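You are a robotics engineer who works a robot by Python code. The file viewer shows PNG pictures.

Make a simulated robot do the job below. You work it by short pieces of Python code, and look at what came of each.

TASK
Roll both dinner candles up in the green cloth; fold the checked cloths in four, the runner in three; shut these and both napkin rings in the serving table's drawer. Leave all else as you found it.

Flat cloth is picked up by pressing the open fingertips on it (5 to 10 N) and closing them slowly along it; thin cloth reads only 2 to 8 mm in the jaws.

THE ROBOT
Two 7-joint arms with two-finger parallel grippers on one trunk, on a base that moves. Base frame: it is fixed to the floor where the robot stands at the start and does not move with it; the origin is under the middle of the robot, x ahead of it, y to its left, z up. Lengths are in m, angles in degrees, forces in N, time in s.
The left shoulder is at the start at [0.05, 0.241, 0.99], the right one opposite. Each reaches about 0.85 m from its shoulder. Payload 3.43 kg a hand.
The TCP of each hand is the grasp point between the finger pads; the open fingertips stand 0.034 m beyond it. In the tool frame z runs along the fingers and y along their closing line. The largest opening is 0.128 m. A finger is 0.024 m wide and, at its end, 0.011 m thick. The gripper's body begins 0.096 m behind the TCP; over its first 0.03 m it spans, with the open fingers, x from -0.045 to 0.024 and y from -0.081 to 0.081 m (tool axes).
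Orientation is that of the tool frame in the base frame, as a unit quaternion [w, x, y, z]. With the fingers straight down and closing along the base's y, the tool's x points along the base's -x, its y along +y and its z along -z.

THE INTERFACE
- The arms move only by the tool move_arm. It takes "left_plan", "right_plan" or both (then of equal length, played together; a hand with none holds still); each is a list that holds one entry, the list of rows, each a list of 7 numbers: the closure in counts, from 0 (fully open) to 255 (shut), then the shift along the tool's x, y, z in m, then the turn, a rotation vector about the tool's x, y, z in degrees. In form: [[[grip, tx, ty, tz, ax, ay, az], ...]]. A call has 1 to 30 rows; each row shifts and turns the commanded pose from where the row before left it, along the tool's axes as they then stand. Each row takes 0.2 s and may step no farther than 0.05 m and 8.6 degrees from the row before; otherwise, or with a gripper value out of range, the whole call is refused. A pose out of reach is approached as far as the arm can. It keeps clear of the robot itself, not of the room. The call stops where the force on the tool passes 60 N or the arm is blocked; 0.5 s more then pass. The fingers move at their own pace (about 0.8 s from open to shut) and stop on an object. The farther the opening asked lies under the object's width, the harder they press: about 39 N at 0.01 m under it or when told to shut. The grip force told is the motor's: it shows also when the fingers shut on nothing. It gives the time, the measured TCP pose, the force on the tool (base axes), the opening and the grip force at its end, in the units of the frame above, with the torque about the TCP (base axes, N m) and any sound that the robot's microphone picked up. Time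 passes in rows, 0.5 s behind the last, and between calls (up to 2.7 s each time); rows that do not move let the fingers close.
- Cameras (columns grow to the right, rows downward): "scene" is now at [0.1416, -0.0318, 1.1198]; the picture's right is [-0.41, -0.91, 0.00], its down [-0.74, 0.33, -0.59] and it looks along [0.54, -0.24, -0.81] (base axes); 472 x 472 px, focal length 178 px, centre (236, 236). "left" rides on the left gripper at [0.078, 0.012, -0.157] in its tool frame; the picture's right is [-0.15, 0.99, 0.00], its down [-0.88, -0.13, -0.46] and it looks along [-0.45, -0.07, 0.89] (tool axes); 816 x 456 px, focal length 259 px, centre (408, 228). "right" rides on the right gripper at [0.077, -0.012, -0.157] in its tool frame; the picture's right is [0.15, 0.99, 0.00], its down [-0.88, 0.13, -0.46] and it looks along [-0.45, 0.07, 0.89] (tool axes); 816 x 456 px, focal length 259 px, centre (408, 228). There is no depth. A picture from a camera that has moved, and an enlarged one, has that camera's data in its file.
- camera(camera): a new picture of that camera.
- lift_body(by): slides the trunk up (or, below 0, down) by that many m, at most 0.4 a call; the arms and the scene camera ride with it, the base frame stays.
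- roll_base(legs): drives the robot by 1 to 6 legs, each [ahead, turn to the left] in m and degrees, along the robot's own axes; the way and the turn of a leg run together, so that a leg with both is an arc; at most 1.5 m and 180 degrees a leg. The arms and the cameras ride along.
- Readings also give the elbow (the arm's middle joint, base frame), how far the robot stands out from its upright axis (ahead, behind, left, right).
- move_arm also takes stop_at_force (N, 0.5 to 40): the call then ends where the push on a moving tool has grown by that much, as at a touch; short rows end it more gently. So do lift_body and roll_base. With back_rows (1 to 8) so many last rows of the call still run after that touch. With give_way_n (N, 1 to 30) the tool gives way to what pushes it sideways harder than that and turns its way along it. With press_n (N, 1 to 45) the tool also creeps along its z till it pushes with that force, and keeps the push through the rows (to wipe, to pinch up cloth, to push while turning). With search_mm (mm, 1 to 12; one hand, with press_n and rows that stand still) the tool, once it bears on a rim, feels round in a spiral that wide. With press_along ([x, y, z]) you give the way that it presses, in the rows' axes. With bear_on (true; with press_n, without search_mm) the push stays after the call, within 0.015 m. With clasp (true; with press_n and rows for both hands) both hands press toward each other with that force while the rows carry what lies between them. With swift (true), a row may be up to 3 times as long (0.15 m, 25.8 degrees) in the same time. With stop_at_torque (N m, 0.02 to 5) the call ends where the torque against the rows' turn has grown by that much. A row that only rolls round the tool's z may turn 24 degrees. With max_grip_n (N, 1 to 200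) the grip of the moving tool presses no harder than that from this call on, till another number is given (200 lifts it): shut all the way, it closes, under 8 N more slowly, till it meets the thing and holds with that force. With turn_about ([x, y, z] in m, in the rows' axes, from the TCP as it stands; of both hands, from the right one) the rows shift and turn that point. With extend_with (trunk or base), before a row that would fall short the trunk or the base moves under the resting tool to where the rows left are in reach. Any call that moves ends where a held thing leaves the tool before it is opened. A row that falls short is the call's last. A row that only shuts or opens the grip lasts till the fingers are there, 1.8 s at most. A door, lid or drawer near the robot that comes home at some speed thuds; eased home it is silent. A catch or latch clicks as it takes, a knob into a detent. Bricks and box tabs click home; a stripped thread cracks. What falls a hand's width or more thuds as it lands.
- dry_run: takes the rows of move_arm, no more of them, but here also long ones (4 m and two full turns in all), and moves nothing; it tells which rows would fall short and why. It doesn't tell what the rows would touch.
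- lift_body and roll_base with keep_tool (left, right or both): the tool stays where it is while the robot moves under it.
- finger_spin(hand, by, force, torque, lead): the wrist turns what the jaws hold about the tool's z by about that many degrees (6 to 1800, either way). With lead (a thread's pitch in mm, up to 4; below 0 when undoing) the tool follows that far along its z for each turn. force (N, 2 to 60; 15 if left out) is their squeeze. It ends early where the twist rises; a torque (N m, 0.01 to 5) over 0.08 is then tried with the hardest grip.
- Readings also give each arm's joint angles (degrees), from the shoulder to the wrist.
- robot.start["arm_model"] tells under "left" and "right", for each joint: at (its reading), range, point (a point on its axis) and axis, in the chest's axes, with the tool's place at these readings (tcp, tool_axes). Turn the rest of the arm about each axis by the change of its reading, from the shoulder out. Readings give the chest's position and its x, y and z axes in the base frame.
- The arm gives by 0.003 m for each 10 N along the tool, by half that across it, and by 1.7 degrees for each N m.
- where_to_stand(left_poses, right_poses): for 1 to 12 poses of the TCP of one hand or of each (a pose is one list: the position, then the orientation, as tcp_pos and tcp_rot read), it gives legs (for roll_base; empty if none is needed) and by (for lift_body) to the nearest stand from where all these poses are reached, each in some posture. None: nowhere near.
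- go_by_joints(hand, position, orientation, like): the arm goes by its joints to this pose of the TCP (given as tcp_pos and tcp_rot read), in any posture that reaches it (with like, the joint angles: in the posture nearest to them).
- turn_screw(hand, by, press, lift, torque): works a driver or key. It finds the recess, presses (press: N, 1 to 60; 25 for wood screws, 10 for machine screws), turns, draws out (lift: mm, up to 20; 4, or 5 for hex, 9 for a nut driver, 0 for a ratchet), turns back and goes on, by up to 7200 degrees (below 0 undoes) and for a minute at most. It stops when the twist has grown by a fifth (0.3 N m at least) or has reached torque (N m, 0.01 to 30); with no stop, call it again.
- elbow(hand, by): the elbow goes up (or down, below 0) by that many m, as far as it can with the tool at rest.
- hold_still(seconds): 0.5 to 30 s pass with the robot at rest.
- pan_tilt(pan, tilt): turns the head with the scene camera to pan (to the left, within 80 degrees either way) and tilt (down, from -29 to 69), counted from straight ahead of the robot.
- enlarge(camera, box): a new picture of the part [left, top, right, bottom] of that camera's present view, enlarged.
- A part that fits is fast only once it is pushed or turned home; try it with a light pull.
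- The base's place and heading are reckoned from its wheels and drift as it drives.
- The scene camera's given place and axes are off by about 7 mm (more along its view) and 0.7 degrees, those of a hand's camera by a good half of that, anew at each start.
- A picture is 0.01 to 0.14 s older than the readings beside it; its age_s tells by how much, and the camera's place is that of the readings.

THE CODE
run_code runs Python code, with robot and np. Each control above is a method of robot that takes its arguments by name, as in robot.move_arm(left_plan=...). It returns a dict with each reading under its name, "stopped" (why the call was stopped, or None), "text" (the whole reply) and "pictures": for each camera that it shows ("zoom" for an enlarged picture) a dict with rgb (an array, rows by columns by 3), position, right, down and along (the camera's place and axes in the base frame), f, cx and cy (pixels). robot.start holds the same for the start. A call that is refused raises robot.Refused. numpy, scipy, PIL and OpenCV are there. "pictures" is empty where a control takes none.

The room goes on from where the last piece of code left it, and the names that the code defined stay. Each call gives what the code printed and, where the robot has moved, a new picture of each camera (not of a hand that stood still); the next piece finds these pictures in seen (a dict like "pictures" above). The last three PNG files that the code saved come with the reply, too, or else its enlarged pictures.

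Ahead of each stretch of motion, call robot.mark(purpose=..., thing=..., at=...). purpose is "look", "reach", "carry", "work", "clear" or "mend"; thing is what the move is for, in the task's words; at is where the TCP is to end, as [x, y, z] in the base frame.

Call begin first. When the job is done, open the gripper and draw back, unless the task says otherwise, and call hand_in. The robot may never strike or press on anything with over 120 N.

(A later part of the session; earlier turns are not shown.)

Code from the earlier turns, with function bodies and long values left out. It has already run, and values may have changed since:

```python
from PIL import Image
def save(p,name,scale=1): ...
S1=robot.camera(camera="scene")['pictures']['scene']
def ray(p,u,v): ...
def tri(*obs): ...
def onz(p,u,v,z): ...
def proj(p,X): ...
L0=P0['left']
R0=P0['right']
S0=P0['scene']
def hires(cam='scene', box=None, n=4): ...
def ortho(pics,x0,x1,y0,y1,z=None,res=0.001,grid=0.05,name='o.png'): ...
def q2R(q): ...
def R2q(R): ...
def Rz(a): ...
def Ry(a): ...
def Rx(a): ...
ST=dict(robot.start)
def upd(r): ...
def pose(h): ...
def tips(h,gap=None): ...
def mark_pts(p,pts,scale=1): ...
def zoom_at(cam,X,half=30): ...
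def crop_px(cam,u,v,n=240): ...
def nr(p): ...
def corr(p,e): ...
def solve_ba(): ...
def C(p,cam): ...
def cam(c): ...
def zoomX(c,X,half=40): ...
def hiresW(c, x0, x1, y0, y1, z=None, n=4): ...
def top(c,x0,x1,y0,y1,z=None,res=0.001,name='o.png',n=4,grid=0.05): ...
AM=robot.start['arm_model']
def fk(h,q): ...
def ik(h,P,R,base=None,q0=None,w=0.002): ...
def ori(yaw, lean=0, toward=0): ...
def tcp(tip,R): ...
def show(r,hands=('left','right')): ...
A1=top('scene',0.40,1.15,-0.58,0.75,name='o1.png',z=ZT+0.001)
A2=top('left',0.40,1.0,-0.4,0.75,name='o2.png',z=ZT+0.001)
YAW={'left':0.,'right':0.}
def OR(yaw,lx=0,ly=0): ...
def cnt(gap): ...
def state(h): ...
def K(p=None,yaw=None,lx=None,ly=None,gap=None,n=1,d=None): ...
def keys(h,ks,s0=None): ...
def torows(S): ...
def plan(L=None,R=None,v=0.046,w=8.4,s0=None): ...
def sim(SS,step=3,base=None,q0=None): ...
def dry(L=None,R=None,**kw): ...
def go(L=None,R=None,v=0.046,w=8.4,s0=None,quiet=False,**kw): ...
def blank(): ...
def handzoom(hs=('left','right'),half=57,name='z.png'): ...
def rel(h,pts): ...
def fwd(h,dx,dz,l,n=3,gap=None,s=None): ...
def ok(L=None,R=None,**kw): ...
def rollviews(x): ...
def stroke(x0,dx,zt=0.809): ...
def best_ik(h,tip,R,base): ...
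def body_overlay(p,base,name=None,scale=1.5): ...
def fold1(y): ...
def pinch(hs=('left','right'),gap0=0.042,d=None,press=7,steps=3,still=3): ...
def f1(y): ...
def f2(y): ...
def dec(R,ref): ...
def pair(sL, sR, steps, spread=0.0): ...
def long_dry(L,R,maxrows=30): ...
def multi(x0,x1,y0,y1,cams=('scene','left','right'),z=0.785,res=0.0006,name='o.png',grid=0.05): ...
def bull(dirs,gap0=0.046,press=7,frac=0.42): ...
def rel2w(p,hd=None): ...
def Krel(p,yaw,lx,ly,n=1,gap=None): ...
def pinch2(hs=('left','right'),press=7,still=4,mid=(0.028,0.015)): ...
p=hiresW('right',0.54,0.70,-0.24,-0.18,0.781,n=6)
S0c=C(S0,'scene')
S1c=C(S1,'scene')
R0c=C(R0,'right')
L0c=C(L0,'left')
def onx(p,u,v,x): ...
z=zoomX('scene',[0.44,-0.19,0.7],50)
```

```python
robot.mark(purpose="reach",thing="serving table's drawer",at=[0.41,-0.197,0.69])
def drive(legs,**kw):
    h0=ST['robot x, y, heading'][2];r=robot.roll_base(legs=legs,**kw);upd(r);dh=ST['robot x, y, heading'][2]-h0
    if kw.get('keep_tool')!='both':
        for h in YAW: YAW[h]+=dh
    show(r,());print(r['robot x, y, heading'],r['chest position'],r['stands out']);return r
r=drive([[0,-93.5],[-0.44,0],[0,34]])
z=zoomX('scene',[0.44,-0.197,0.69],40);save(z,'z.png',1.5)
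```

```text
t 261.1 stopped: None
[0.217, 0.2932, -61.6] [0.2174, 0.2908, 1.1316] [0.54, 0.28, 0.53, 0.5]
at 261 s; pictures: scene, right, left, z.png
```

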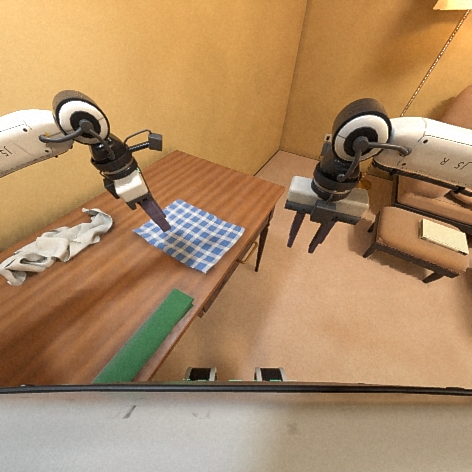

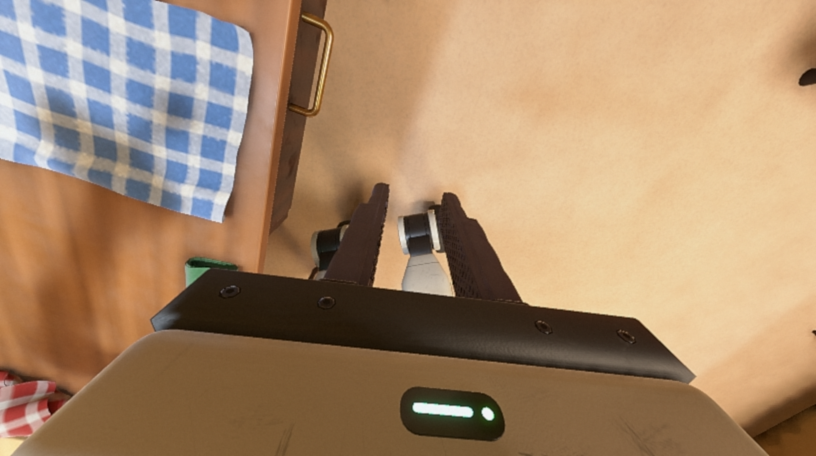

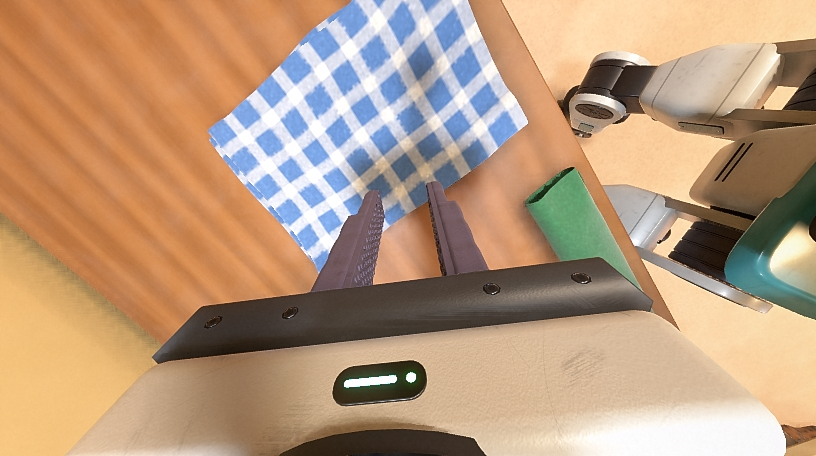

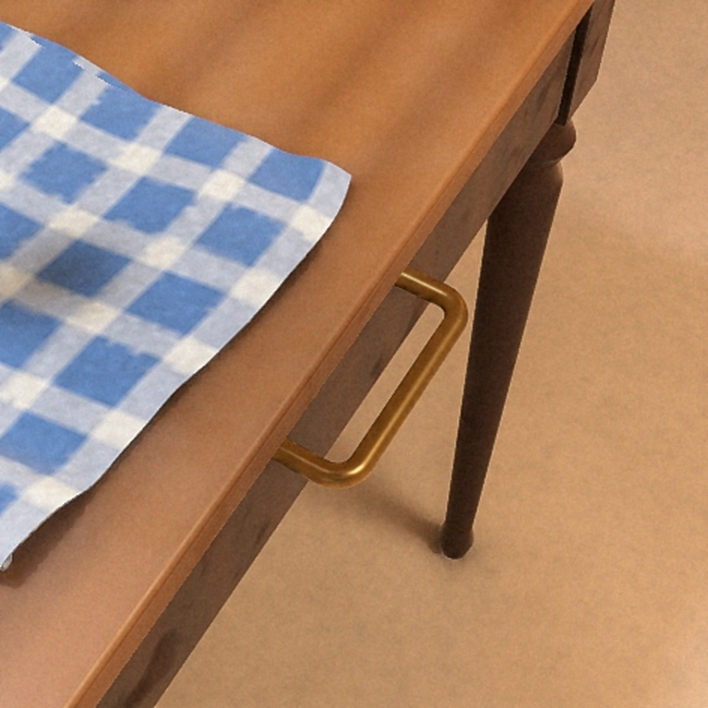

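```python
zs=zoomX('scene',[0.44,-0.197,0.69],40);Pr=cam('right')
h1=tri((zs,345/1.5,474/1.5),(Pr,313,112));h2=tri((zs,455/1.5,303/1.5),(Pr,329,28))
print(h1,h2,'post base',tri((Pr,290,105),(Pr,290,105)) if False else onz(Pr,290,105,h1[0][2]).round(3),onz(Pr,302,16,h2[0][2]).round(3))
print('table edge',[onz(Pr,u,v,0.777).round(3) for u,v in((288,10),(262,250))])
Ra=[K([0.385,-0.195,0.725],yaw=-271.5,lx=-45,ly=1,gap=0.028)]
if ok(None,Ra): r=go(None,Ra)
zr=zoomX('right',[0.432,-0.197,0.676],80);save(zr,'z.png')
```

```text
(array([ 0.4239, -0.1516,  0.6829]), array([0.0001, 0.0001])) (array([ 0.4196, -0.2548,  0.683 ]), array([0.0012, 0.0012])) post base [ 0.456 -0.151  0.683] [ 0.452 -0.256  0.683]
table edge [array([ 0.43 , -0.247,  0.777]), array([0.438, 0.035, 0.777])]
t 262.9 stopped: None
right tip [ 0.3853 -0.1944  0.7247] z [ 0.71 -0.01 -0.71] F [-1.5, -0.4, 0.6] gap 0.027 gf 0.1 q [55, 50, -85, 100, -105, 29, 75]
right joints allow a turn about the tool's z of: [100.0, -330.0]
  err right [ 0.3  0.6 -0.3  0.3 -0.1 -0.2] rows 6
at 263 s; pictures: scene, right, z.png
```

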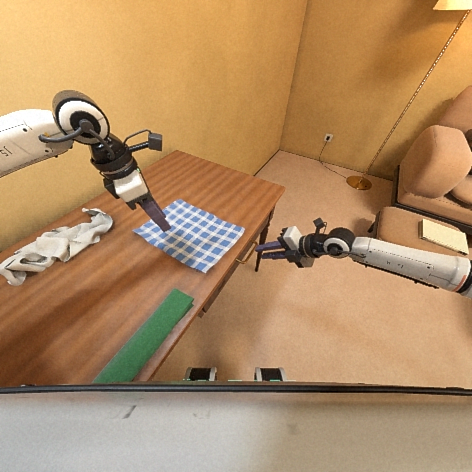

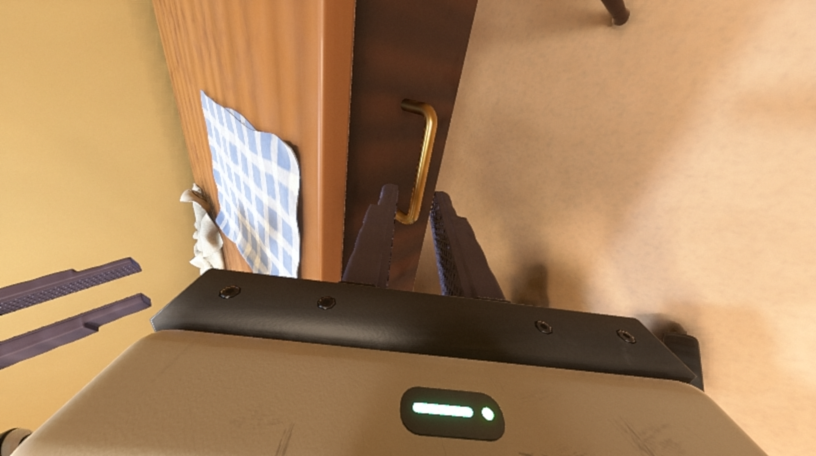

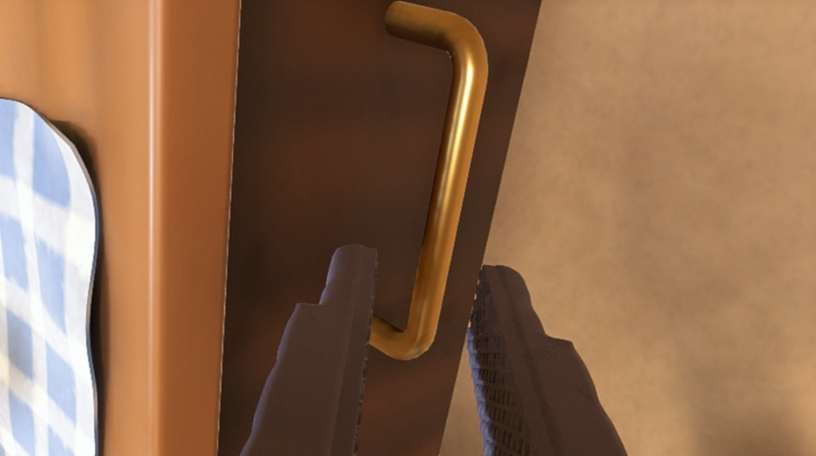

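```python
h1=tri((zs,345/1.5,474/1.5),(Pr,313,112),(zr,412,343));h2=tri((zs,455/1.5,303/1.5),(Pr,329,28),(zr,463,42))
print(h1,h2,'post',tri((Pr,302,16),(zr,400,18)))
# bar as the intersection of two planes (each through a camera and the bar's centre line)
def plane(p,a,b):
    o,d1=ray(p,*a);_,d2=ray(p,*b);n=np.cross(d1,d2);return n/np.linalg.norm(n),o
pl=[plane(zr,(467,90),(425,300)),plane(zs,(447/1.5,335/1.5),(372/1.5,452/1.5)),plane(Pr,(329,40),(317,100))]
for y in(-0.17,-0.203,-0.235):
    A=np.array([[n[0],n[2]] for n,o in pl]);b=np.array([n@o-n[1]*y for n,o in pl]);x=np.linalg.lstsq(A,b,rcond=None)[0];print(y,x.round(4),(A@x-b).round(4))
```

```text
(array([ 0.4245, -0.1521,  0.6822]), array([0.0003, 0.0008, 0.001 ])) (array([ 0.4197, -0.2546,  0.6845]), array([0.001 , 0.0016, 0.001 ])) post (array([ 0.4542, -0.2577,  0.6786]), array([0.0008, 0.0008]))
-0.17 [0.4186 0.6867] [ 0.0001  0.0008 -0.0008]
-0.203 [0.4173 0.686 ] [ 0.      0.0004 -0.0004]
-0.235 [0.416  0.6854] [ 0.  0. -0.]
at 263 s; pictures: none, as the robot has not moved
```

```python
Ra=[K([0.408,-0.202,0.695],gap=0.032,n=2),K([0.428,-0.203,0.675],n=3),K(gap=0.0,n=1),K(n=1)]
pull=[K(d=[-0.02,0.0006,0],n=3),K(d=[-0.18,0.005,0],n=9)]
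if ok(None,Ra+pull+[K(d=[-0.2,0.0056,0])]):
    r=go(None,Ra)
    if 0.006<ST['right_finger_gap']<0.016:
        robot.mark(purpose="work",thing="serving table's drawer",at=[0.204,-0.197,0.70])
        r=go(None,pull,give_way_n=12)
```

```text
t 265.2 stopped: None
right tip [ 0.4272 -0.2037  0.6742] z [ 0.7  -0.01 -0.71] F [-2.9, 0.4, 0.6] gap 0.0107 gf 38.7 q [53, 39, -85, 86, -103, 26, 70]
right joints allow a turn about the tool's z of: [110.0, -330.0]
  err right [-0.8 -0.7 -0.8 -0.2  0.3 -0. ] rows 7
t 268.1 stopped: None
right tip [ 0.2366 -0.1947  0.6746] z [ 0.72 -0.01 -0.7 ] F [12.2, 3.0, 0.0] gap 0.0107 gf 39.1 q [36, 69, -76, 100, -68, 22, 27]
right joints allow a turn about the tool's z of: [230.0, -200.0]
  err right [ 9.4  3.4  0.4 -0.  -1.2 -0.2] rows 12
at 268 s; pictures: scene, right
```

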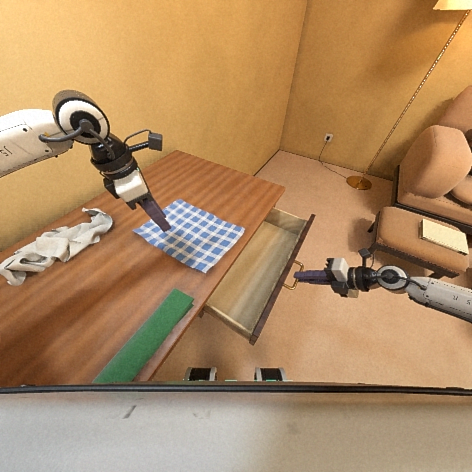

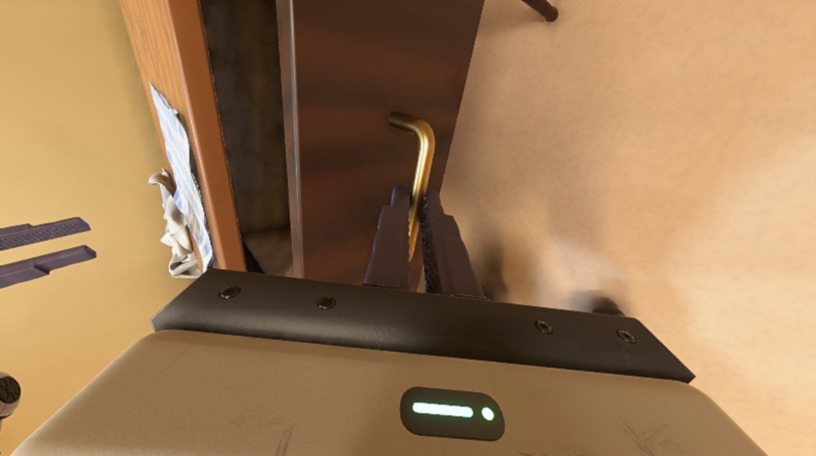

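```python
robot.mark(purpose="work",thing="serving table's drawer",at=[0.04,-0.187,0.70])
r=go(None,[K(d=[-0.18,0.008,0],n=12)],give_way_n=12,stop_at_force=14)
```

```text
t 275.1 stopped: stopped in row 11 (right hand): the force on the tool changed by as much as was asked; the commanded pose now lies on the row's line, as far along as the tool got
right tip [ 0.0876 -0.1878  0.6748] z [ 0.72 -0.01 -0.69] F [1.7, -1.7, -0.2] gap 0.0107 gf 39.2 q [13, 85, -63, 96, -23, 31, -24]
right joints allow a turn about the tool's z of: [200.0, -150.0] | stopped in row 11 (right hand): the force on the tool changed by as much as was asked; the commanded pose now lies on the row's line, as far along as the tool got
  err right [30.9 -1.1  0.3 -0.2 -0.4  0.2] rows 12
at 275 s; pictures: scene, right
```

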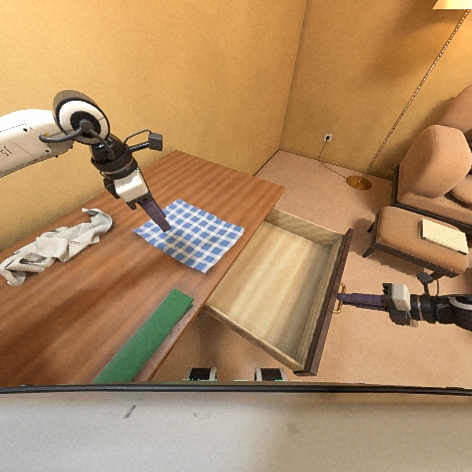

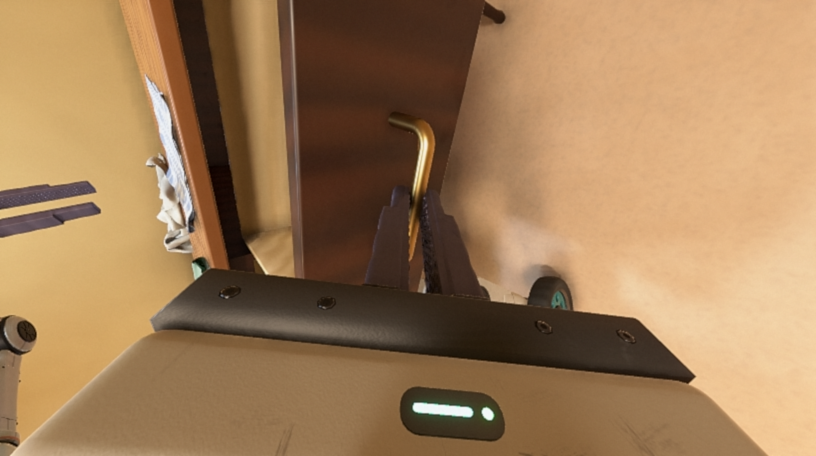

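```python
robot.mark(purpose="clear",thing="serving table's drawer",at=[0.27,-0.2,0.94])
Ra=[K(gap=0.03,n=1),K(d=[-0.035,0,0.035],n=2),K([0.085,-0.19,0.83],yaw=-240,lx=-30,ly=0,n=4),K([0.27,-0.21,0.91],yaw=-175,lx=-8,ly=5,gap=0.036)]
if ok(None,Ra): r=go(None,Ra)
DS=cam('scene');DR=cam('right')
zs=zoomX('scene',[0.28,-0.19,0.69],100);save(zs,'z.png',2)
```

```text
t 279.5 stopped: None
right tip [ 0.2694 -0.2096  0.9094] z [ 0.14 -0.09 -0.99] F [0.1, -0.6, -1.0] gap 0.0355 gf 0.0 q [-46, 142, 42, 111, -66, 56, -12]
right joints allow a turn about the tool's z of: [180.0, -160.0]
  err right [-0.6  0.4 -0.6 -0.3  0.2  0.1] rows 18
at 280 s; pictures: scene, right, z.png
```

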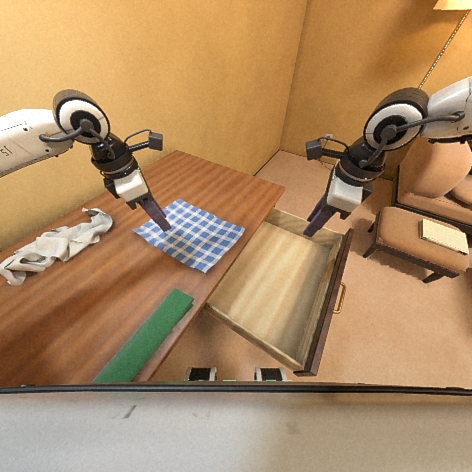

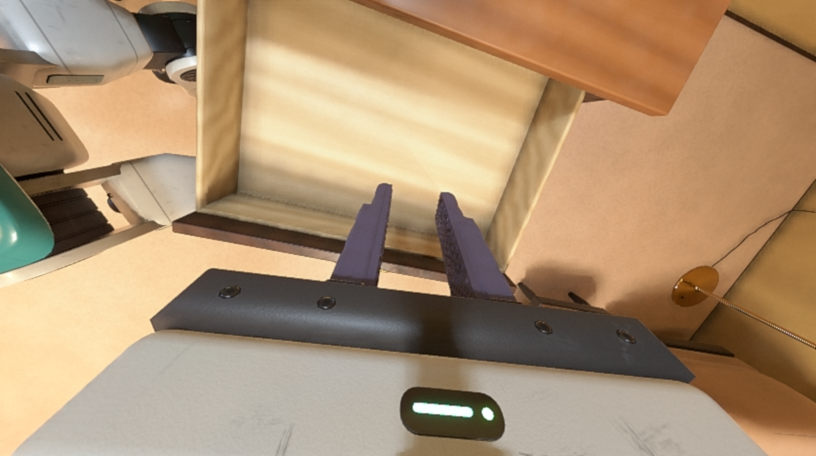

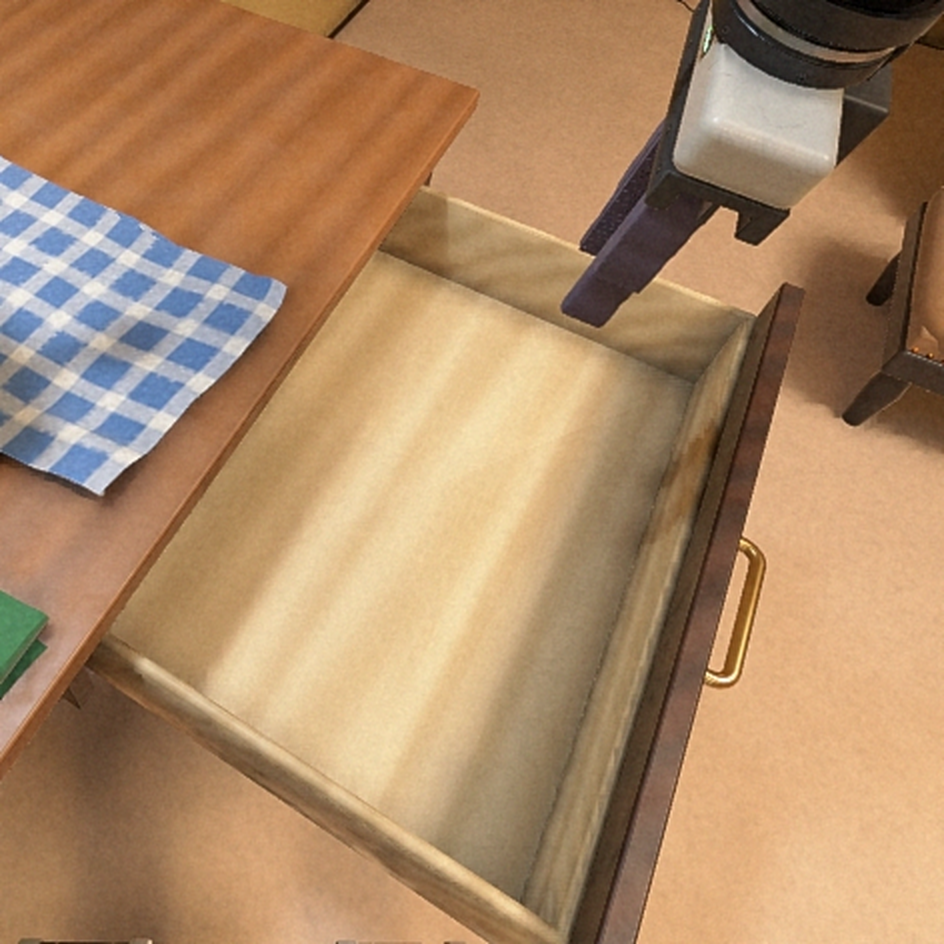

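```python
print('floor FR',tri((zs,695/2,383/2),(DR,489,232)))
print('panel top L outer',tri((DS,316,375),(DR,173,232)))
print('panel top L inner',tri((DS,304,370),(DR,173,222)))
pl=lambda *a: plane(*a)
def line_yz(pls,xs):
    for x in xs:
        A=np.array([[n[1],n[2]] for n,o in pls]);b=np.array([n@o-n[0]*x for n,o in pls]);print(x,np.linalg.lstsq(A,b,rcond=None)[0].round(4))
print('floor/right wall');line_yz([plane(zs,(380/2,251/2),(690/2,381/2)),plane(DR,(549,78),(492,225))],(0.16,0.42))
print('right wall top inner');line_yz([plane(zs,(445/2,203/2),(748/2,320/2)),plane(DR,(580,92),(503,262))],(0.16,0.42))
for z in(0.63,0.635): print(z,'floor FL',onz(DR,237,194,z).round(3),'left wall',onz(DR,247,10,z).round(3),'FR',onz(DR,489,232,z).round(3))
print('left wall top',onz(DR,208,204,0.715).round(3),onz(DR,196,209,0.715).round(3),onz(DR,205,10,0.715).round(3))
print('table edge',onz(DR,360,2,0.765).round(3),onz(DR,660,114,0.765).round(3))
```

```text
floor FR (array([ 0.1362, -0.4705,  0.5665]), array([0.0139, 0.0139]))
panel top L outer (array([0.1307, 0.0657, 0.7537]), array([0.0005, 0.0005]))
panel top L inner (array([0.15  , 0.0674, 0.7503]), array([0.0067, 0.0067]))
floor/right wall
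0.16 [-0.4457  0.6028]
0.42 [-0.4495  0.6097]
right wall top inner
0.16 [-0.4255  0.7205]
0.42 [-0.4493  0.7069]
0.63 floor FL [0.156 0.045 0.63 ] left wall [0.427 0.034 0.63 ] FR [ 0.17 -0.43  0.63]
0.635 floor FL [0.157 0.043 0.635] left wall [0.425 0.032 0.635] FR [ 0.172 -0.427  0.635]
left wall top [0.162 0.044 0.715] [0.151 0.06  0.715] [0.395 0.041 0.715]
table edge [ 0.431 -0.132  0.765] [ 0.416 -0.533  0.765]
at 280 s; pictures: none, as the robot has not moved
```

```python
robot.mark(purpose="reach",thing="blue checked cloth",at=[0.62,-0.23,0.93])
r=drive([[0,41]])
for h in('left','right'): print(h,state(h).round(3))
Rt=OR(-92,0,-12);pt=tcp([0.61,-0.215,0.90],Rt)
q,e,el=ik('right',pt,Rt,None,[100,30,-100,70,-80,75,-60]);print(q,e,el)
q0=np.array(ST['right_joint angles'])
c=ST['chest position'];B=Rz(ST['robot x, y, heading'][2])
for t in np.linspace(0,1,7):
    p,R_,pts,_=fk('right',q0+(q-q0)*t);print(round(t,2),(B@p+c).round(2),(B@pts[3]+c).round(2),(B@R_[:,2]).round(2))
```

```text
t 283.6 stopped: stopped in leg 1: the robot was blocked (trunk on something outside, right, 0.60 m up); the commanded pose is now the measured one
the trunk leant on something, up to 35 N | hardest press of base, trunk or arm so far: 34 N | stops so far: 1 | stopped in leg 1: the robot was blocked (trunk on something outside, right, 0.60 m up); the commanded pose is now the measured one
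[0.2157, 0.2875, -61.0] [0.2174, 0.2914, 1.1308] [0.54, 0.28, 0.53, 0.49]
left [ 6.2900e-01 -3.5000e-02  8.9900e-01  5.9561e+01  4.7040e+00  8.6380e+00
  1.8300e+02]
right [   0.274   -0.208    0.91  -174.367   -7.818    4.896  183.   ]
[  93.  -21.  -90.   10.  -78.   85. -117.] 6.13 [ 0.28 -0.05  1.15]
0.0 [ 0.27 -0.21  0.94] [-0.03 -0.13  1.3 ] [ 0.14 -0.08 -0.99]
0.17 [ 0.06 -0.38  1.01] [-0.18 -0.07  1.25] [ 0.24 -0.3  -0.92]
0.33 [-0.07 -0.39  0.9 ] [-0.23 -0.04  1.12] [ 0.43 -0.27 -0.86]
0.5 [ 0.05 -0.37  0.75] [-0.16 -0.07  0.99] [ 0.67 -0.04 -0.75]
0.67 [ 0.29 -0.31  0.72] [-0.01 -0.12  0.96] [ 0.7   0.3  -0.65]
0.83 [ 0.48 -0.24  0.79] [ 0.16 -0.13  1.03] [ 0.46  0.44 -0.77]
1.0 [ 0.58 -0.2   0.93] [ 0.28 -0.05  1.15] [ 0.2   0.09 -0.97]
at 284 s; hardest press of base, trunk or arm so far: 34 N; pictures: scene, right, left
```

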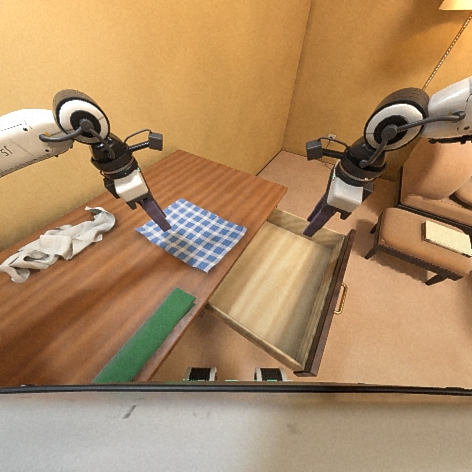

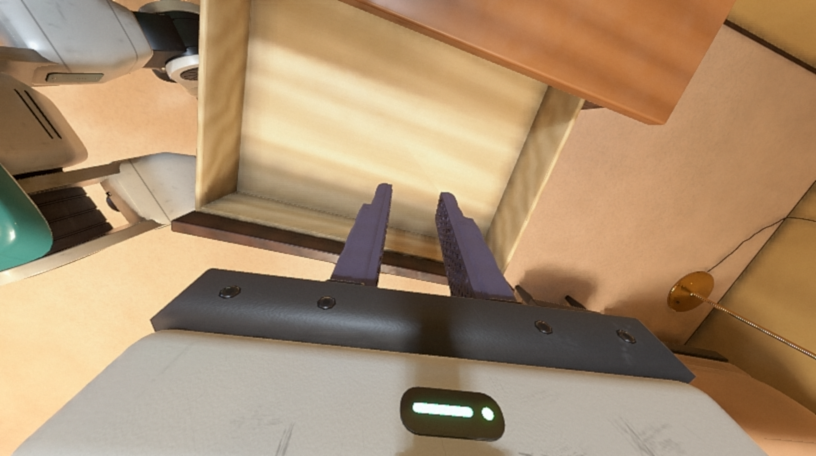

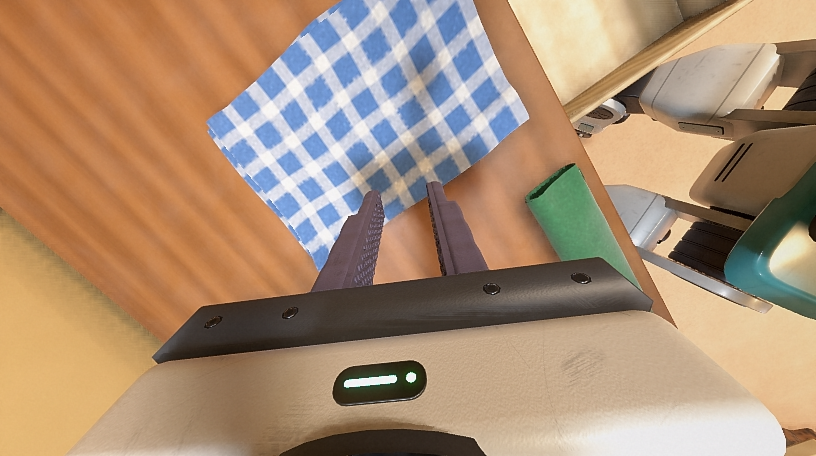

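```python
for k in ['robot x, y, heading','stands out','chest position','trunk travel left (down, up)','left_joint angles','right_joint angles','head pan, tilt']:
    print(k,ST[k])
a=robot.camera(camera='scene');b=robot.camera(camera='left');c=robot.camera(camera='right')
Image.fromarray(a['pictures']['scene']['rgb']).resize((944,944)).save('s.png')
Image.fromarray(b['pictures']['left']['rgb']).save('l.png')
Image.fromarray(c['pictures']['right']['rgb']).save('r.png')
```

```text
robot x, y, heading [0.2157, 0.2875, -61.0]
stands out [0.54, 0.28, 0.53, 0.49]
chest position [0.2174, 0.2914, 1.1308]
trunk travel left (down, up) [-0.302, 0.099]
left_joint angles [87.5, 49.6, -80.5, 102.6, -89.1, 88.0, -6.7]
right_joint angles [-46.2, 142.2, 42.2, 110.7, -66.4, 56.3, -12.4]
head pan, tilt [0.0, 51.9]
at 284 s; hardest press of base, trunk or arm so far: 34 N; pictures: s.png, l.png, r.png
```

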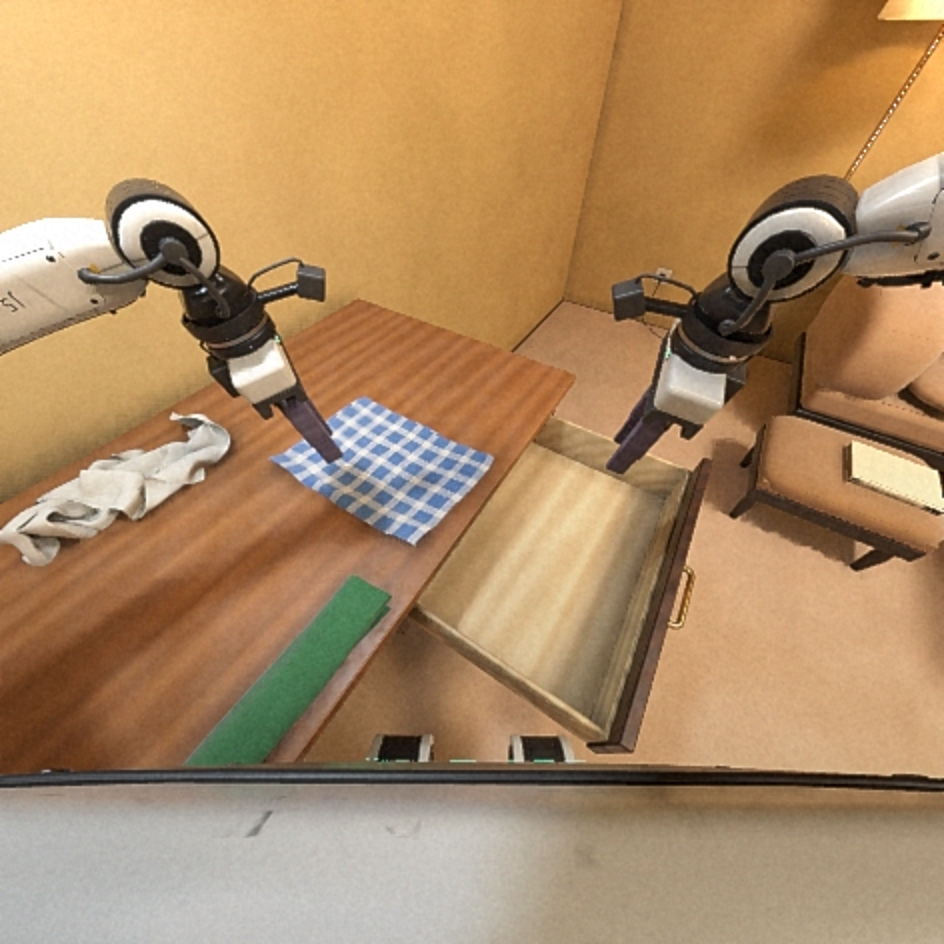

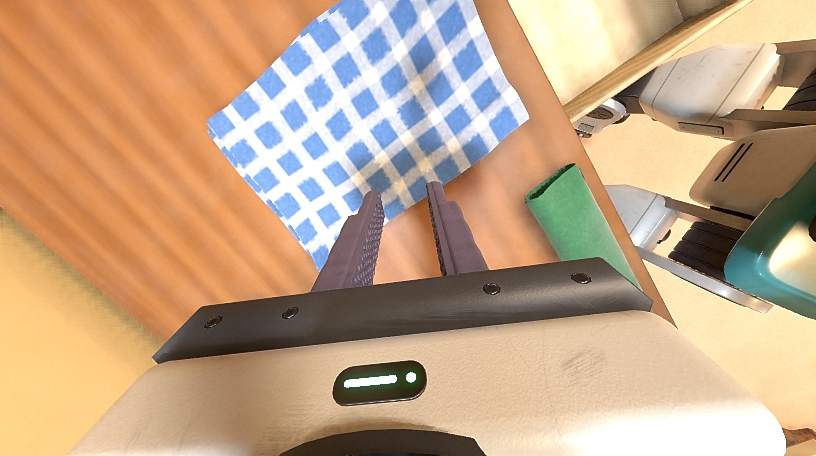

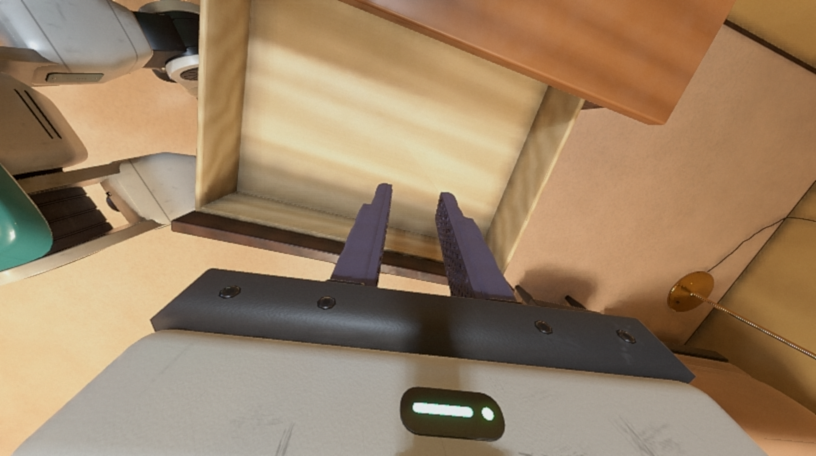

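```python
ZL=C(robot.enlarge(camera='left',box=[540,10,816,330])['pictures']['zoom'],'left')
ZR=C(robot.enlarge(camera='right',box=[0,0,280,300])['pictures']['zoom'],'right')
ZS=C(robot.enlarge(camera='scene',box=[170,290,340,400])['pictures']['zoom'],'scene')
save(ZL,'l.png');save(ZR,'r.png');save(ZS,'s.png')
for z in(ZL,ZR,ZS): print(z['rgb'].shape,np.round(z['position'],3))
print(robot.start['text'][:3000])
```

```text
(456, 816, 3) [ 0.597 -0.062  1.102]
(456, 816, 3) [ 0.319 -0.169  1.101]
(472, 472, 3) [0.291 0.159 1.267]
time_s: 0.0
left_tcp_pos: [0.4401, -0.0016, 0.9998]
left_tcp_rot: [-0.001, 0.0, 1.0, 0.0]
left_force: [0.0, 0.0, 0.0]
left_moment: [0.0, 0.0, 0.0]
left_finger_gap: 0.128
left_grip_force: 0.1
left_joint angles: [129.1, 6.2, -100.8, 70.5, -51.4, 97.8, -116.8]
left_elbow: [0.293, 0.255, 1.183]
right_tcp_pos: [0.3398, -0.2797, 0.864]
right_tcp_rot: [0.0, -0.001, 1.0, -0.001]
right_force: [0.0, 0.0, 0.0]
right_moment: [0.0, 0.0, 0.0]
right_finger_gap: 0.128
right_grip_force: 0.1
right_joint angles: [119.2, 68.2, -99.6, 126.1, -70.9, 97.9, -121.8]
right_elbow: [0.168, -0.522, 1.053]
trunk travel left (down, up): [-0.162, 0.24]
robot x, y, heading: [-0.0015, 0.0006, -0.3]
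stands out: [0.49, 0.28, 0.32, 0.58]
chest position: [0.0, -0.0, 0.9903]
chest axes: [[1.0, 0.0, 0.0], [0.0, 1.0, 0.0], [0.0, 0.0, 1.0]]
head pan, tilt: [-23.9, 53.6]
at 284 s; hardest press of base, trunk or arm so far: 34 N; pictures: l.png, r.png, s.png
```

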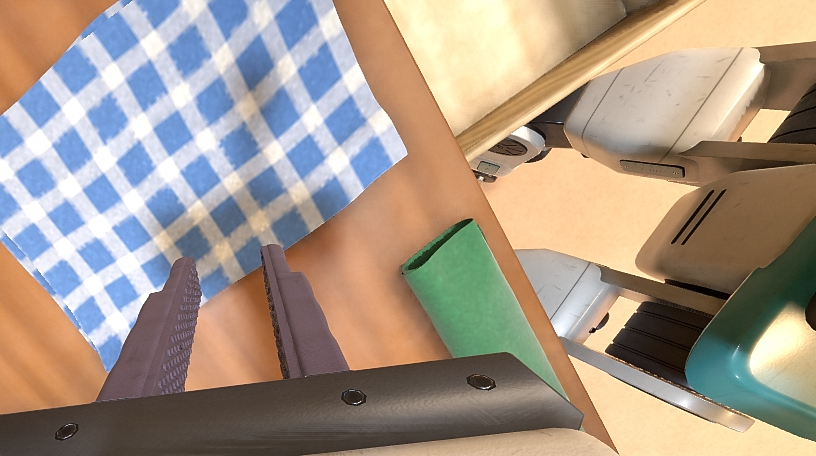

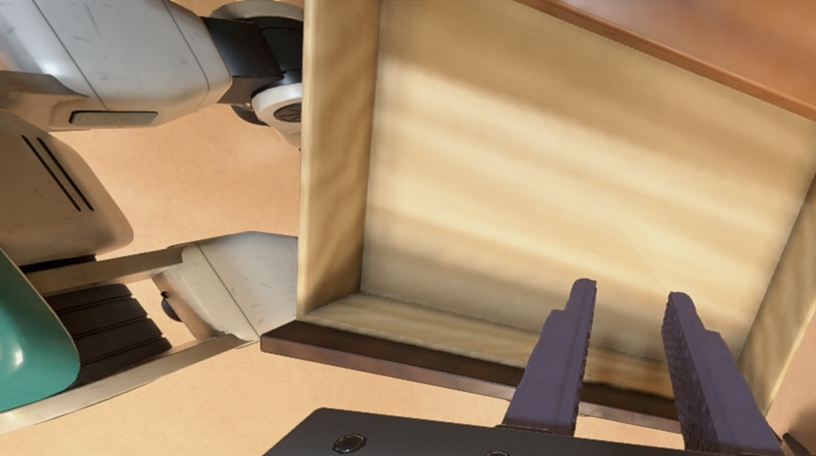

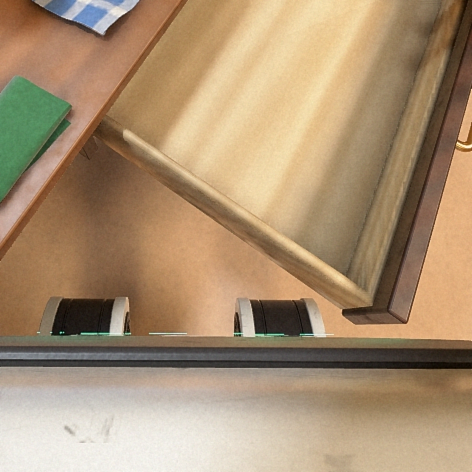

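```python
def w2r(p):
    b=ST['robot x, y, heading'];q=Rz(-b[2])@np.array([p[0]-b[0],p[1]-b[1],0]);return np.array([q[0],q[1],p[2]]).round(3)
for nm,obs in dict(knee_in=((ZS,250,299),(ZR,128,287)),knee_out=((ZS,303,299),(ZR,166,348)),panel_c=((ZS,408,322),(ZR,261,339)),panel_c2=((ZS,392,312),(ZR,261,339)),wall_c=((ZS,372,305),(ZR,298,319))).items():
    x,res=tri(*obs);print(nm,x,res,w2r(x))
for z in(0.5,0.55,0.6,0.65,0.7):
    print(z,[w2r(onz(ZS,u,v,z)) for u,v in((237,299),(316,299),(326,333),(52,298),(130,299))])
```

```text
knee_in [0.2247 0.1103 0.8103] [0.0311 0.0311] [ 0.159 -0.078  0.81 ]
knee_out [0.19   0.0888 0.8158] [0.033 0.033] [ 0.161 -0.119  0.816]
panel_c [0.136  0.0672 0.7508] [0.0057 0.0057] [ 0.154 -0.177  0.751]
panel_c2 [0.1435 0.0659 0.7527] [0.0003 0.0003] [ 0.159 -0.171  0.753]
wall_c [0.1487 0.0621 0.71  ] [0.0001 0.0001] [ 0.165 -0.168  0.71 ]
0.5 [array([ 0.175, -0.066,  0.5  ]), array([ 0.176, -0.164,  0.5  ]), array([ 0.143, -0.171,  0.5  ]), array([0.174, 0.165, 0.5  ]), array([0.174, 0.068, 0.5  ])]
0.55 [array([ 0.173, -0.061,  0.55 ]), array([ 0.174, -0.153,  0.55 ]), array([ 0.143, -0.16 ,  0.55 ]), array([0.172, 0.154, 0.55 ]), array([0.172, 0.064, 0.55 ])]
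0.6 [array([ 0.172, -0.057,  0.6  ]), array([ 0.172, -0.142,  0.6  ]), array([ 0.144, -0.148,  0.6  ]), array([0.171, 0.144, 0.6  ]), array([0.171, 0.059, 0.6  ])]
0.65 [array([ 0.17 , -0.052,  0.65 ]), array([ 0.171, -0.131,  0.65 ]), array([ 0.144, -0.137,  0.65 ]), array([0.169, 0.133, 0.65 ]), array([0.169, 0.055, 0.65 ])]
0.7 [array([ 0.168, -0.048,  0.7  ]), array([ 0.169, -0.12 ,  0.7  ]), array([ 0.145, -0.125,  0.7  ]), array([0.168, 0.123, 0.7  ]), array([0.167, 0.051, 0.7  ])]
at 284 s; hardest press of base, trunk or arm so far: 34 N; pictures: none, as the robot has not moved
```

```python
print(AM['right']['range']);print(AM['left']['range'])
multi(0.40,0.85,-0.28,0.12,cams=('scene','left'),z=0.782,res=0.0006)
def legs_clear(x,y,hd):
    pts=np.array([[0.185,0.165,0],[0.185,-0.165,0],[0,0.19,0],[0,-0.19,0]])@Rz(hd).T+[x,y,0]
    return round(float((pts[:,1]-(0.069-0.047*(pts[:,0]-0.14))).min()),3),round(float(((0.44+0.047*pts[:,1])-pts[:,0]).min()),3)
for base in[(0.215,0.33,-20,1.13),(0.22,0.33,-15,1.13),(0.225,0.33,-10,1.13),(0.215,0.31,-15,1.13),(0.22,0.33,-15,1.08),(0.2,0.33,-25,1.13)]:
    print(base,legs_clear(*base[:3]))
    for z in(0.781,0.96):
        for yawL in(90,270):
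            R=OR(yawL,0,15);print('   L',z,yawL,ik('left',tcp([0.622,0.0,z],R),R,base,[87,50,-80,100,-89,88,-7+(yawL-90)*-0.7]))
        for yawR in(-90,-270):
            R=OR(yawR,0,-18);print('   R',z,yawR,best_ik('right',[0.622,-0.2,z],R,base))
```

```text
[[-66.0, 170.0], [-23.0, 147.0], [-147.0, 147.0], [2.0, 144.0], [-164.0, 164.0], [-115.0, 115.0], [-172.0, 172.0]]
[[-66.0, 170.0], [-23.0, 147.0], [-147.0, 147.0], [2.0, 144.0], [-164.0, 164.0], [-115.0, 115.0], [-172.0, 172.0]]
(0.215, 0.33, -20, 1.13) (0.052, 0.015)
   L 0.781 90 (array([  78.,  -10.,  -89.,   58., -102.,   71.,   -1.]), 0.0, array([0.6 , 0.37, 1.07]))
   L 0.781 270 (array([  89.,   -9., -107.,   66.,  -90.,   58., -170.]), 1.79, array([0.6 , 0.37, 1.12]))
   R 0.781 -90 (0.0, [68, 37, -54, 42, 79, -97, 70])
   R 0.781 -270 (0.0, [86, 40, -106, 42, -61, 82, 68])
   L 0.96 90 (array([ 96., -11., -80.,  58., -89.,  86.,  -1.]), 0.0, array([0.6 , 0.36, 1.17]))
   L 0.96 270 (array([  98.,   -7.,  -84.,   68.,  -90.,   81., -170.]), 2.23, array([0.61, 0.38, 1.17]))
   R 0.96 -90 (0.0, [104, 40, -102, 42, -63, 101, -106])
   R 0.96 -270 (0.0, [105, 40, -106, 42, -61, 100, 74])
(0.22, 0.33, -15, 1.13) (0.064, 0.019)
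   L 0.781 90 (array([  77.,  -18.,  -89.,   51., -101.,   71.,   -6.]), 0.0, array([0.57, 0.37, 1.07]))
   L 0.781 270 (array([  89.,  -16., -108.,   63.,  -90.,   57., -170.]), 2.54, array([0.59, 0.38, 1.12]))
   R 0.781 -90 (0.0, [70, 51, -71, 53, 96, -90, 75])
   R 0.781 -270 (0.0, [89, 51, -109, 53, -61, 79, 71])
   L 0.96 90 (array([ 97., -19., -80.,  51., -89.,  85.,  -5.]), 0.0, array([0.58, 0.36, 1.17]))
   L 0.96 270 (array([  99.,  -13.,  -84.,   65.,  -90.,   79., -170.]), 3.03, array([0.59, 0.39, 1.18]))
   R 0.96 -90 (0.0, [106, 52, -103, 54, -64, 100, -102])
   R 0.96 -270 (0.0, [108, 52, -107, 54, -62, 99, 78])
(0.225, 0.33, -10, 1.13) (0.076, 0.026)
   L 0.781 90 (array([  77.,  -21.,  -90.,   52., -101.,   69.,   -7.]), 1.27, array([0.56, 0.38, 1.06]))
   L 0.781 270 (array([  88.,  -21., -107.,   61.,  -92.,   57., -170.]), 3.3, array([0.57, 0.38, 1.11]))
   R 0.781 -90 (0.0, [75, 63, -85, 62, 106, -84, 76])
   R 0.781 -270 (0.0, [91, 62, -112, 62, -61, 77, 73])
   L 0.96 90 (array([103., -21., -90.,  52., -76.,  76.,  -7.]), 1.25, array([0.56, 0.38, 1.19]))
   L 0.96 270 (array([ 100.,  -19.,  -85.,   63.,  -90.,   77., -170.]), 3.83, array([0.57, 0.39, 1.18]))
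   R 0.96 -90 (0.0, [110, 63, -105, 62, -66, 100, -99])
   R 0.96 -270 (0.0, [112, 63, -109, 62, -64, 99, 81])
(0.215, 0.31, -15, 1.13) (0.044, 0.023)
   L 0.781 90 (array([  77.,  -13.,  -89.,   57., -101.,   71.,   -4.]), 0.0, array([0.58, 0.37, 1.06]))
   L 0.781 270 (array([  90.,  -12., -108.,   67.,  -90.,   57., -170.]), 2.26, array([0.59, 0.37, 1.12]))
   R 0.781 -90 (0.0, [72, 52, -75, 58, 98, -88, 79])
   R 0.781 -270 (0.0, [89, 51, -109, 58, -61, 77, 75])
   L 0.96 90 (array([ 96., -14., -80.,  57., -89.,  86.,  -3.]), 0.0, array([0.59, 0.36, 1.17]))
   L 0.96 270 (array([  98.,  -10.,  -84.,   69.,  -90.,   80., -170.]), 2.77, array([0.6 , 0.38, 1.18]))
   R 0.96 -90 (0.0, [107, 52, -103, 58, -64, 98, -98])
   R 0.96 -270 (0.0, [109, 52, -107, 58, -61, 97, 82])
(0.22, 0.33, -15, 1.08) (0.064, 0.019)
   L 0.781 90 (array([ 83., -17., -87.,  53., -98.,  75.,  -4.]), 0.0, array([0.58, 0.37, 1.04]))
   L 0.781 270 (array([  92.,  -14., -101.,   65.,  -90.,   64., -170.]), 2.53, array([0.59, 0.38, 1.09]))
   R 0.781 -90 (0.0, [93, 53, -105, 56, -64, 85, -105])
   R 0.781 -270 (0.0, [95, 53, -109, 56, -61, 84, 74])
   L 0.96 90 (array([103., -21., -77.,  45., -86.,  89.,  -7.]), 0.0, array([0.56, 0.36, 1.15]))
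   L 0.96 270 (array([ 102.,  -14.,  -78.,   63.,  -90.,   85., -170.]), 3.46, array([0.59, 0.39, 1.14]))
   R 0.96 -90 (0.0, [111, 49, -102, 49, -64, 106, -102])
   R 0.96 -270 (0.0, [113, 49, -106, 49, -62, 105, 78])
(0.2, 0.33, -25, 1.13) (0.041, 0.021)
   L 0.781 90 (array([  78.,   -3.,  -88.,   63., -102.,   71.,    1.]), 0.0, array([0.61, 0.37, 1.06]))
   L 0.781 270 (array([  89.,   -2., -106.,   69.,  -90.,   59., -170.]), 1.42, array([0.61, 0.37, 1.12]))
   R 0.781 -90 (0.18, [78, 14, -19, 7, 36, -95, 53])
   R 0.781 -270 (0.19, [82, 17, -106, 8, -58, 90, 55])
   L 0.96 90 (array([ 96.,  -3., -80.,  63., -90.,  86.,   2.]), 0.0, array([0.61, 0.36, 1.16]))
   L 0.96 270 (array([  97.,   -1.,  -83.,   70.,  -90.,   82., -170.]), 1.84, array([0.62, 0.38, 1.17]))
   R 0.96 -90 (0.14, [99, 17, -104, 9, -62, 107, -120])
   R 0.96 -270 (0.14, [99, 17, -105, 8, -62, 107, 59])
at 284 s; hardest press of base, trunk or arm so far: 34 N; pictures: o.png
```

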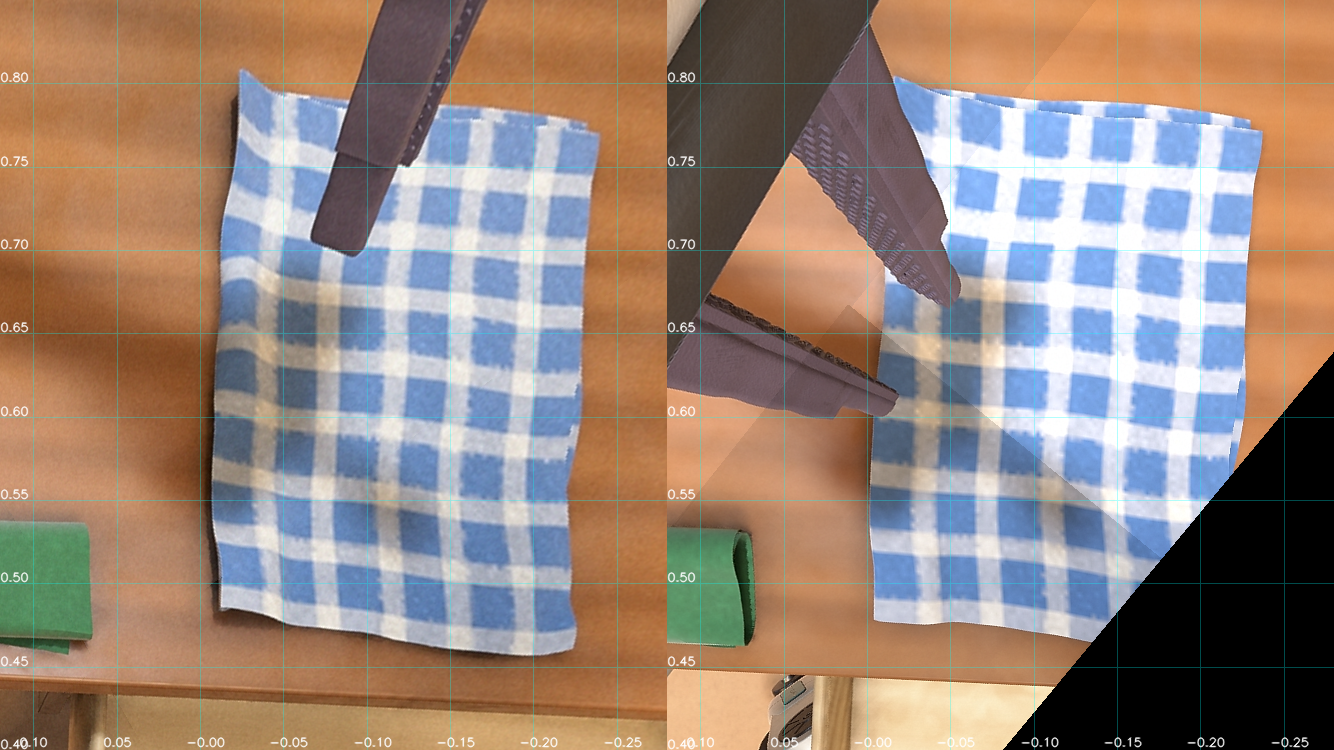

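```python
for nm in['A1','A2','B1','B1b','BS1','A2b','RV1','RV2']:
    p=globals()[nm];p0=p[0] if isinstance(p,list) else p
    print(nm,type(p).__name__,np.asarray(p0['rgb']).shape,np.round(p0['position'],2),np.round(p0['along'],2))
pl=[k for k,v in globals().items() if isinstance(v,dict) and 'rgb' in v and 'position' in v]
print([(k,np.asarray(globals()[k]['rgb']).shape[:2],round(globals()[k]['f']),np.round(globals()[k]['position'],2).tolist(),np.round(globals()[k]['along'],1).tolist()) for k in pl if globals()[k]['f']<270])
print(ST['left_elbow'],w2r(ST['left_elbow']),w2r(ST['right_elbow']))
```

```text
A1 list (472, 472, 3) [0.32 0.19 1.27] [ 0.62 -0.01 -0.78]
A2 list (456, 816, 3) [0.53 0.2  1.3 ] [ 0.45 -0.07 -0.89]
B1 list (456, 816, 3) [0.85 0.34 1.06] [ 0.06  0.08 -1.  ]
B1b list (456, 816, 3) [0.89 0.34 0.99] [ 0.06  0.08 -1.  ]
BS1 list (472, 472, 3) [0.32 0.19 1.27] [ 0.62 -0.01 -0.78]
A2b list (456, 816, 3) [0.77 0.47 1.1 ] [ 0.09  0.01 -1.  ]
RV1 list (456, 816, 3) [0.69 0.28 0.99] [ 0.08 -0.05 -1.  ]
RV2 list (456, 816, 3) [ 0.76 -0.1   1.05] [-0.04  0.46 -0.89]
[('S1', (472, 472), 178, [0.15, 0.03, 1.13], [0.7, 0.2, -0.7]), ('L0', (456, 816), 259, [0.36, 0.01, 1.16], [0.4, -0.1, -0.9]), ('R0', (456, 816), 259, [0.26, -0.29, 1.02], [0.4, 0.1, -0.9]), ('S0', (472, 472), 178, [0.14, -0.03, 1.12], [0.5, -0.2, -0.8]), ('P', (456, 816), 259, [0.83, -0.14, 0.96], [-0.6, -0.1, -0.8]), ('Pr', (456, 816), 259, [0.3, -0.21, 1.09], [-0.1, 0.4, -0.9]), ('S0c', (472, 472), 178, [0.14, -0.03, 1.12], [0.5, -0.2, -0.8]), ('S1c', (472, 472), 178, [0.15, 0.03, 1.14], [0.7, 0.2, -0.7]), ('R0c', (456, 816), 259, [0.27, -0.3, 1.02], [0.5, 0.1, -0.9]), ('L0c', (456, 816), 259, [0.37, 0.01, 1.16], [0.5, -0.1, -0.9]), ('DS', (472, 472), 178, [0.29, 0.16, 1.27], [0.3, -0.5, -0.8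]), ('DR', (456, 816), 259, [0.32, -0.17, 1.1], [-0.3, -0.2, -0.9]), ('p0', (456, 816), 259, [0.76, -0.1, 1.05], [-0.0, 0.5, -0.9])]
[0.752, 0.285, 1.125] [0.262 0.468 1.125] [ 0.242 -0.417  1.295]
at 284 s; hardest press of base, trunk or arm so far: 34 N; pictures: none, as the robot has not moved
```

```python
Image.fromarray(np.hstack([np.asarray(Image.fromarray(np.asarray(p['rgb']).astype(np.uint8)).resize((708,708))) for p in(S1c,A1[0])])).save('s.png')
save(A2[0],'l.png')
```

```text
at 284 s; hardest press of base, trunk or arm so far: 34 N; pictures: s.png, l.png
```

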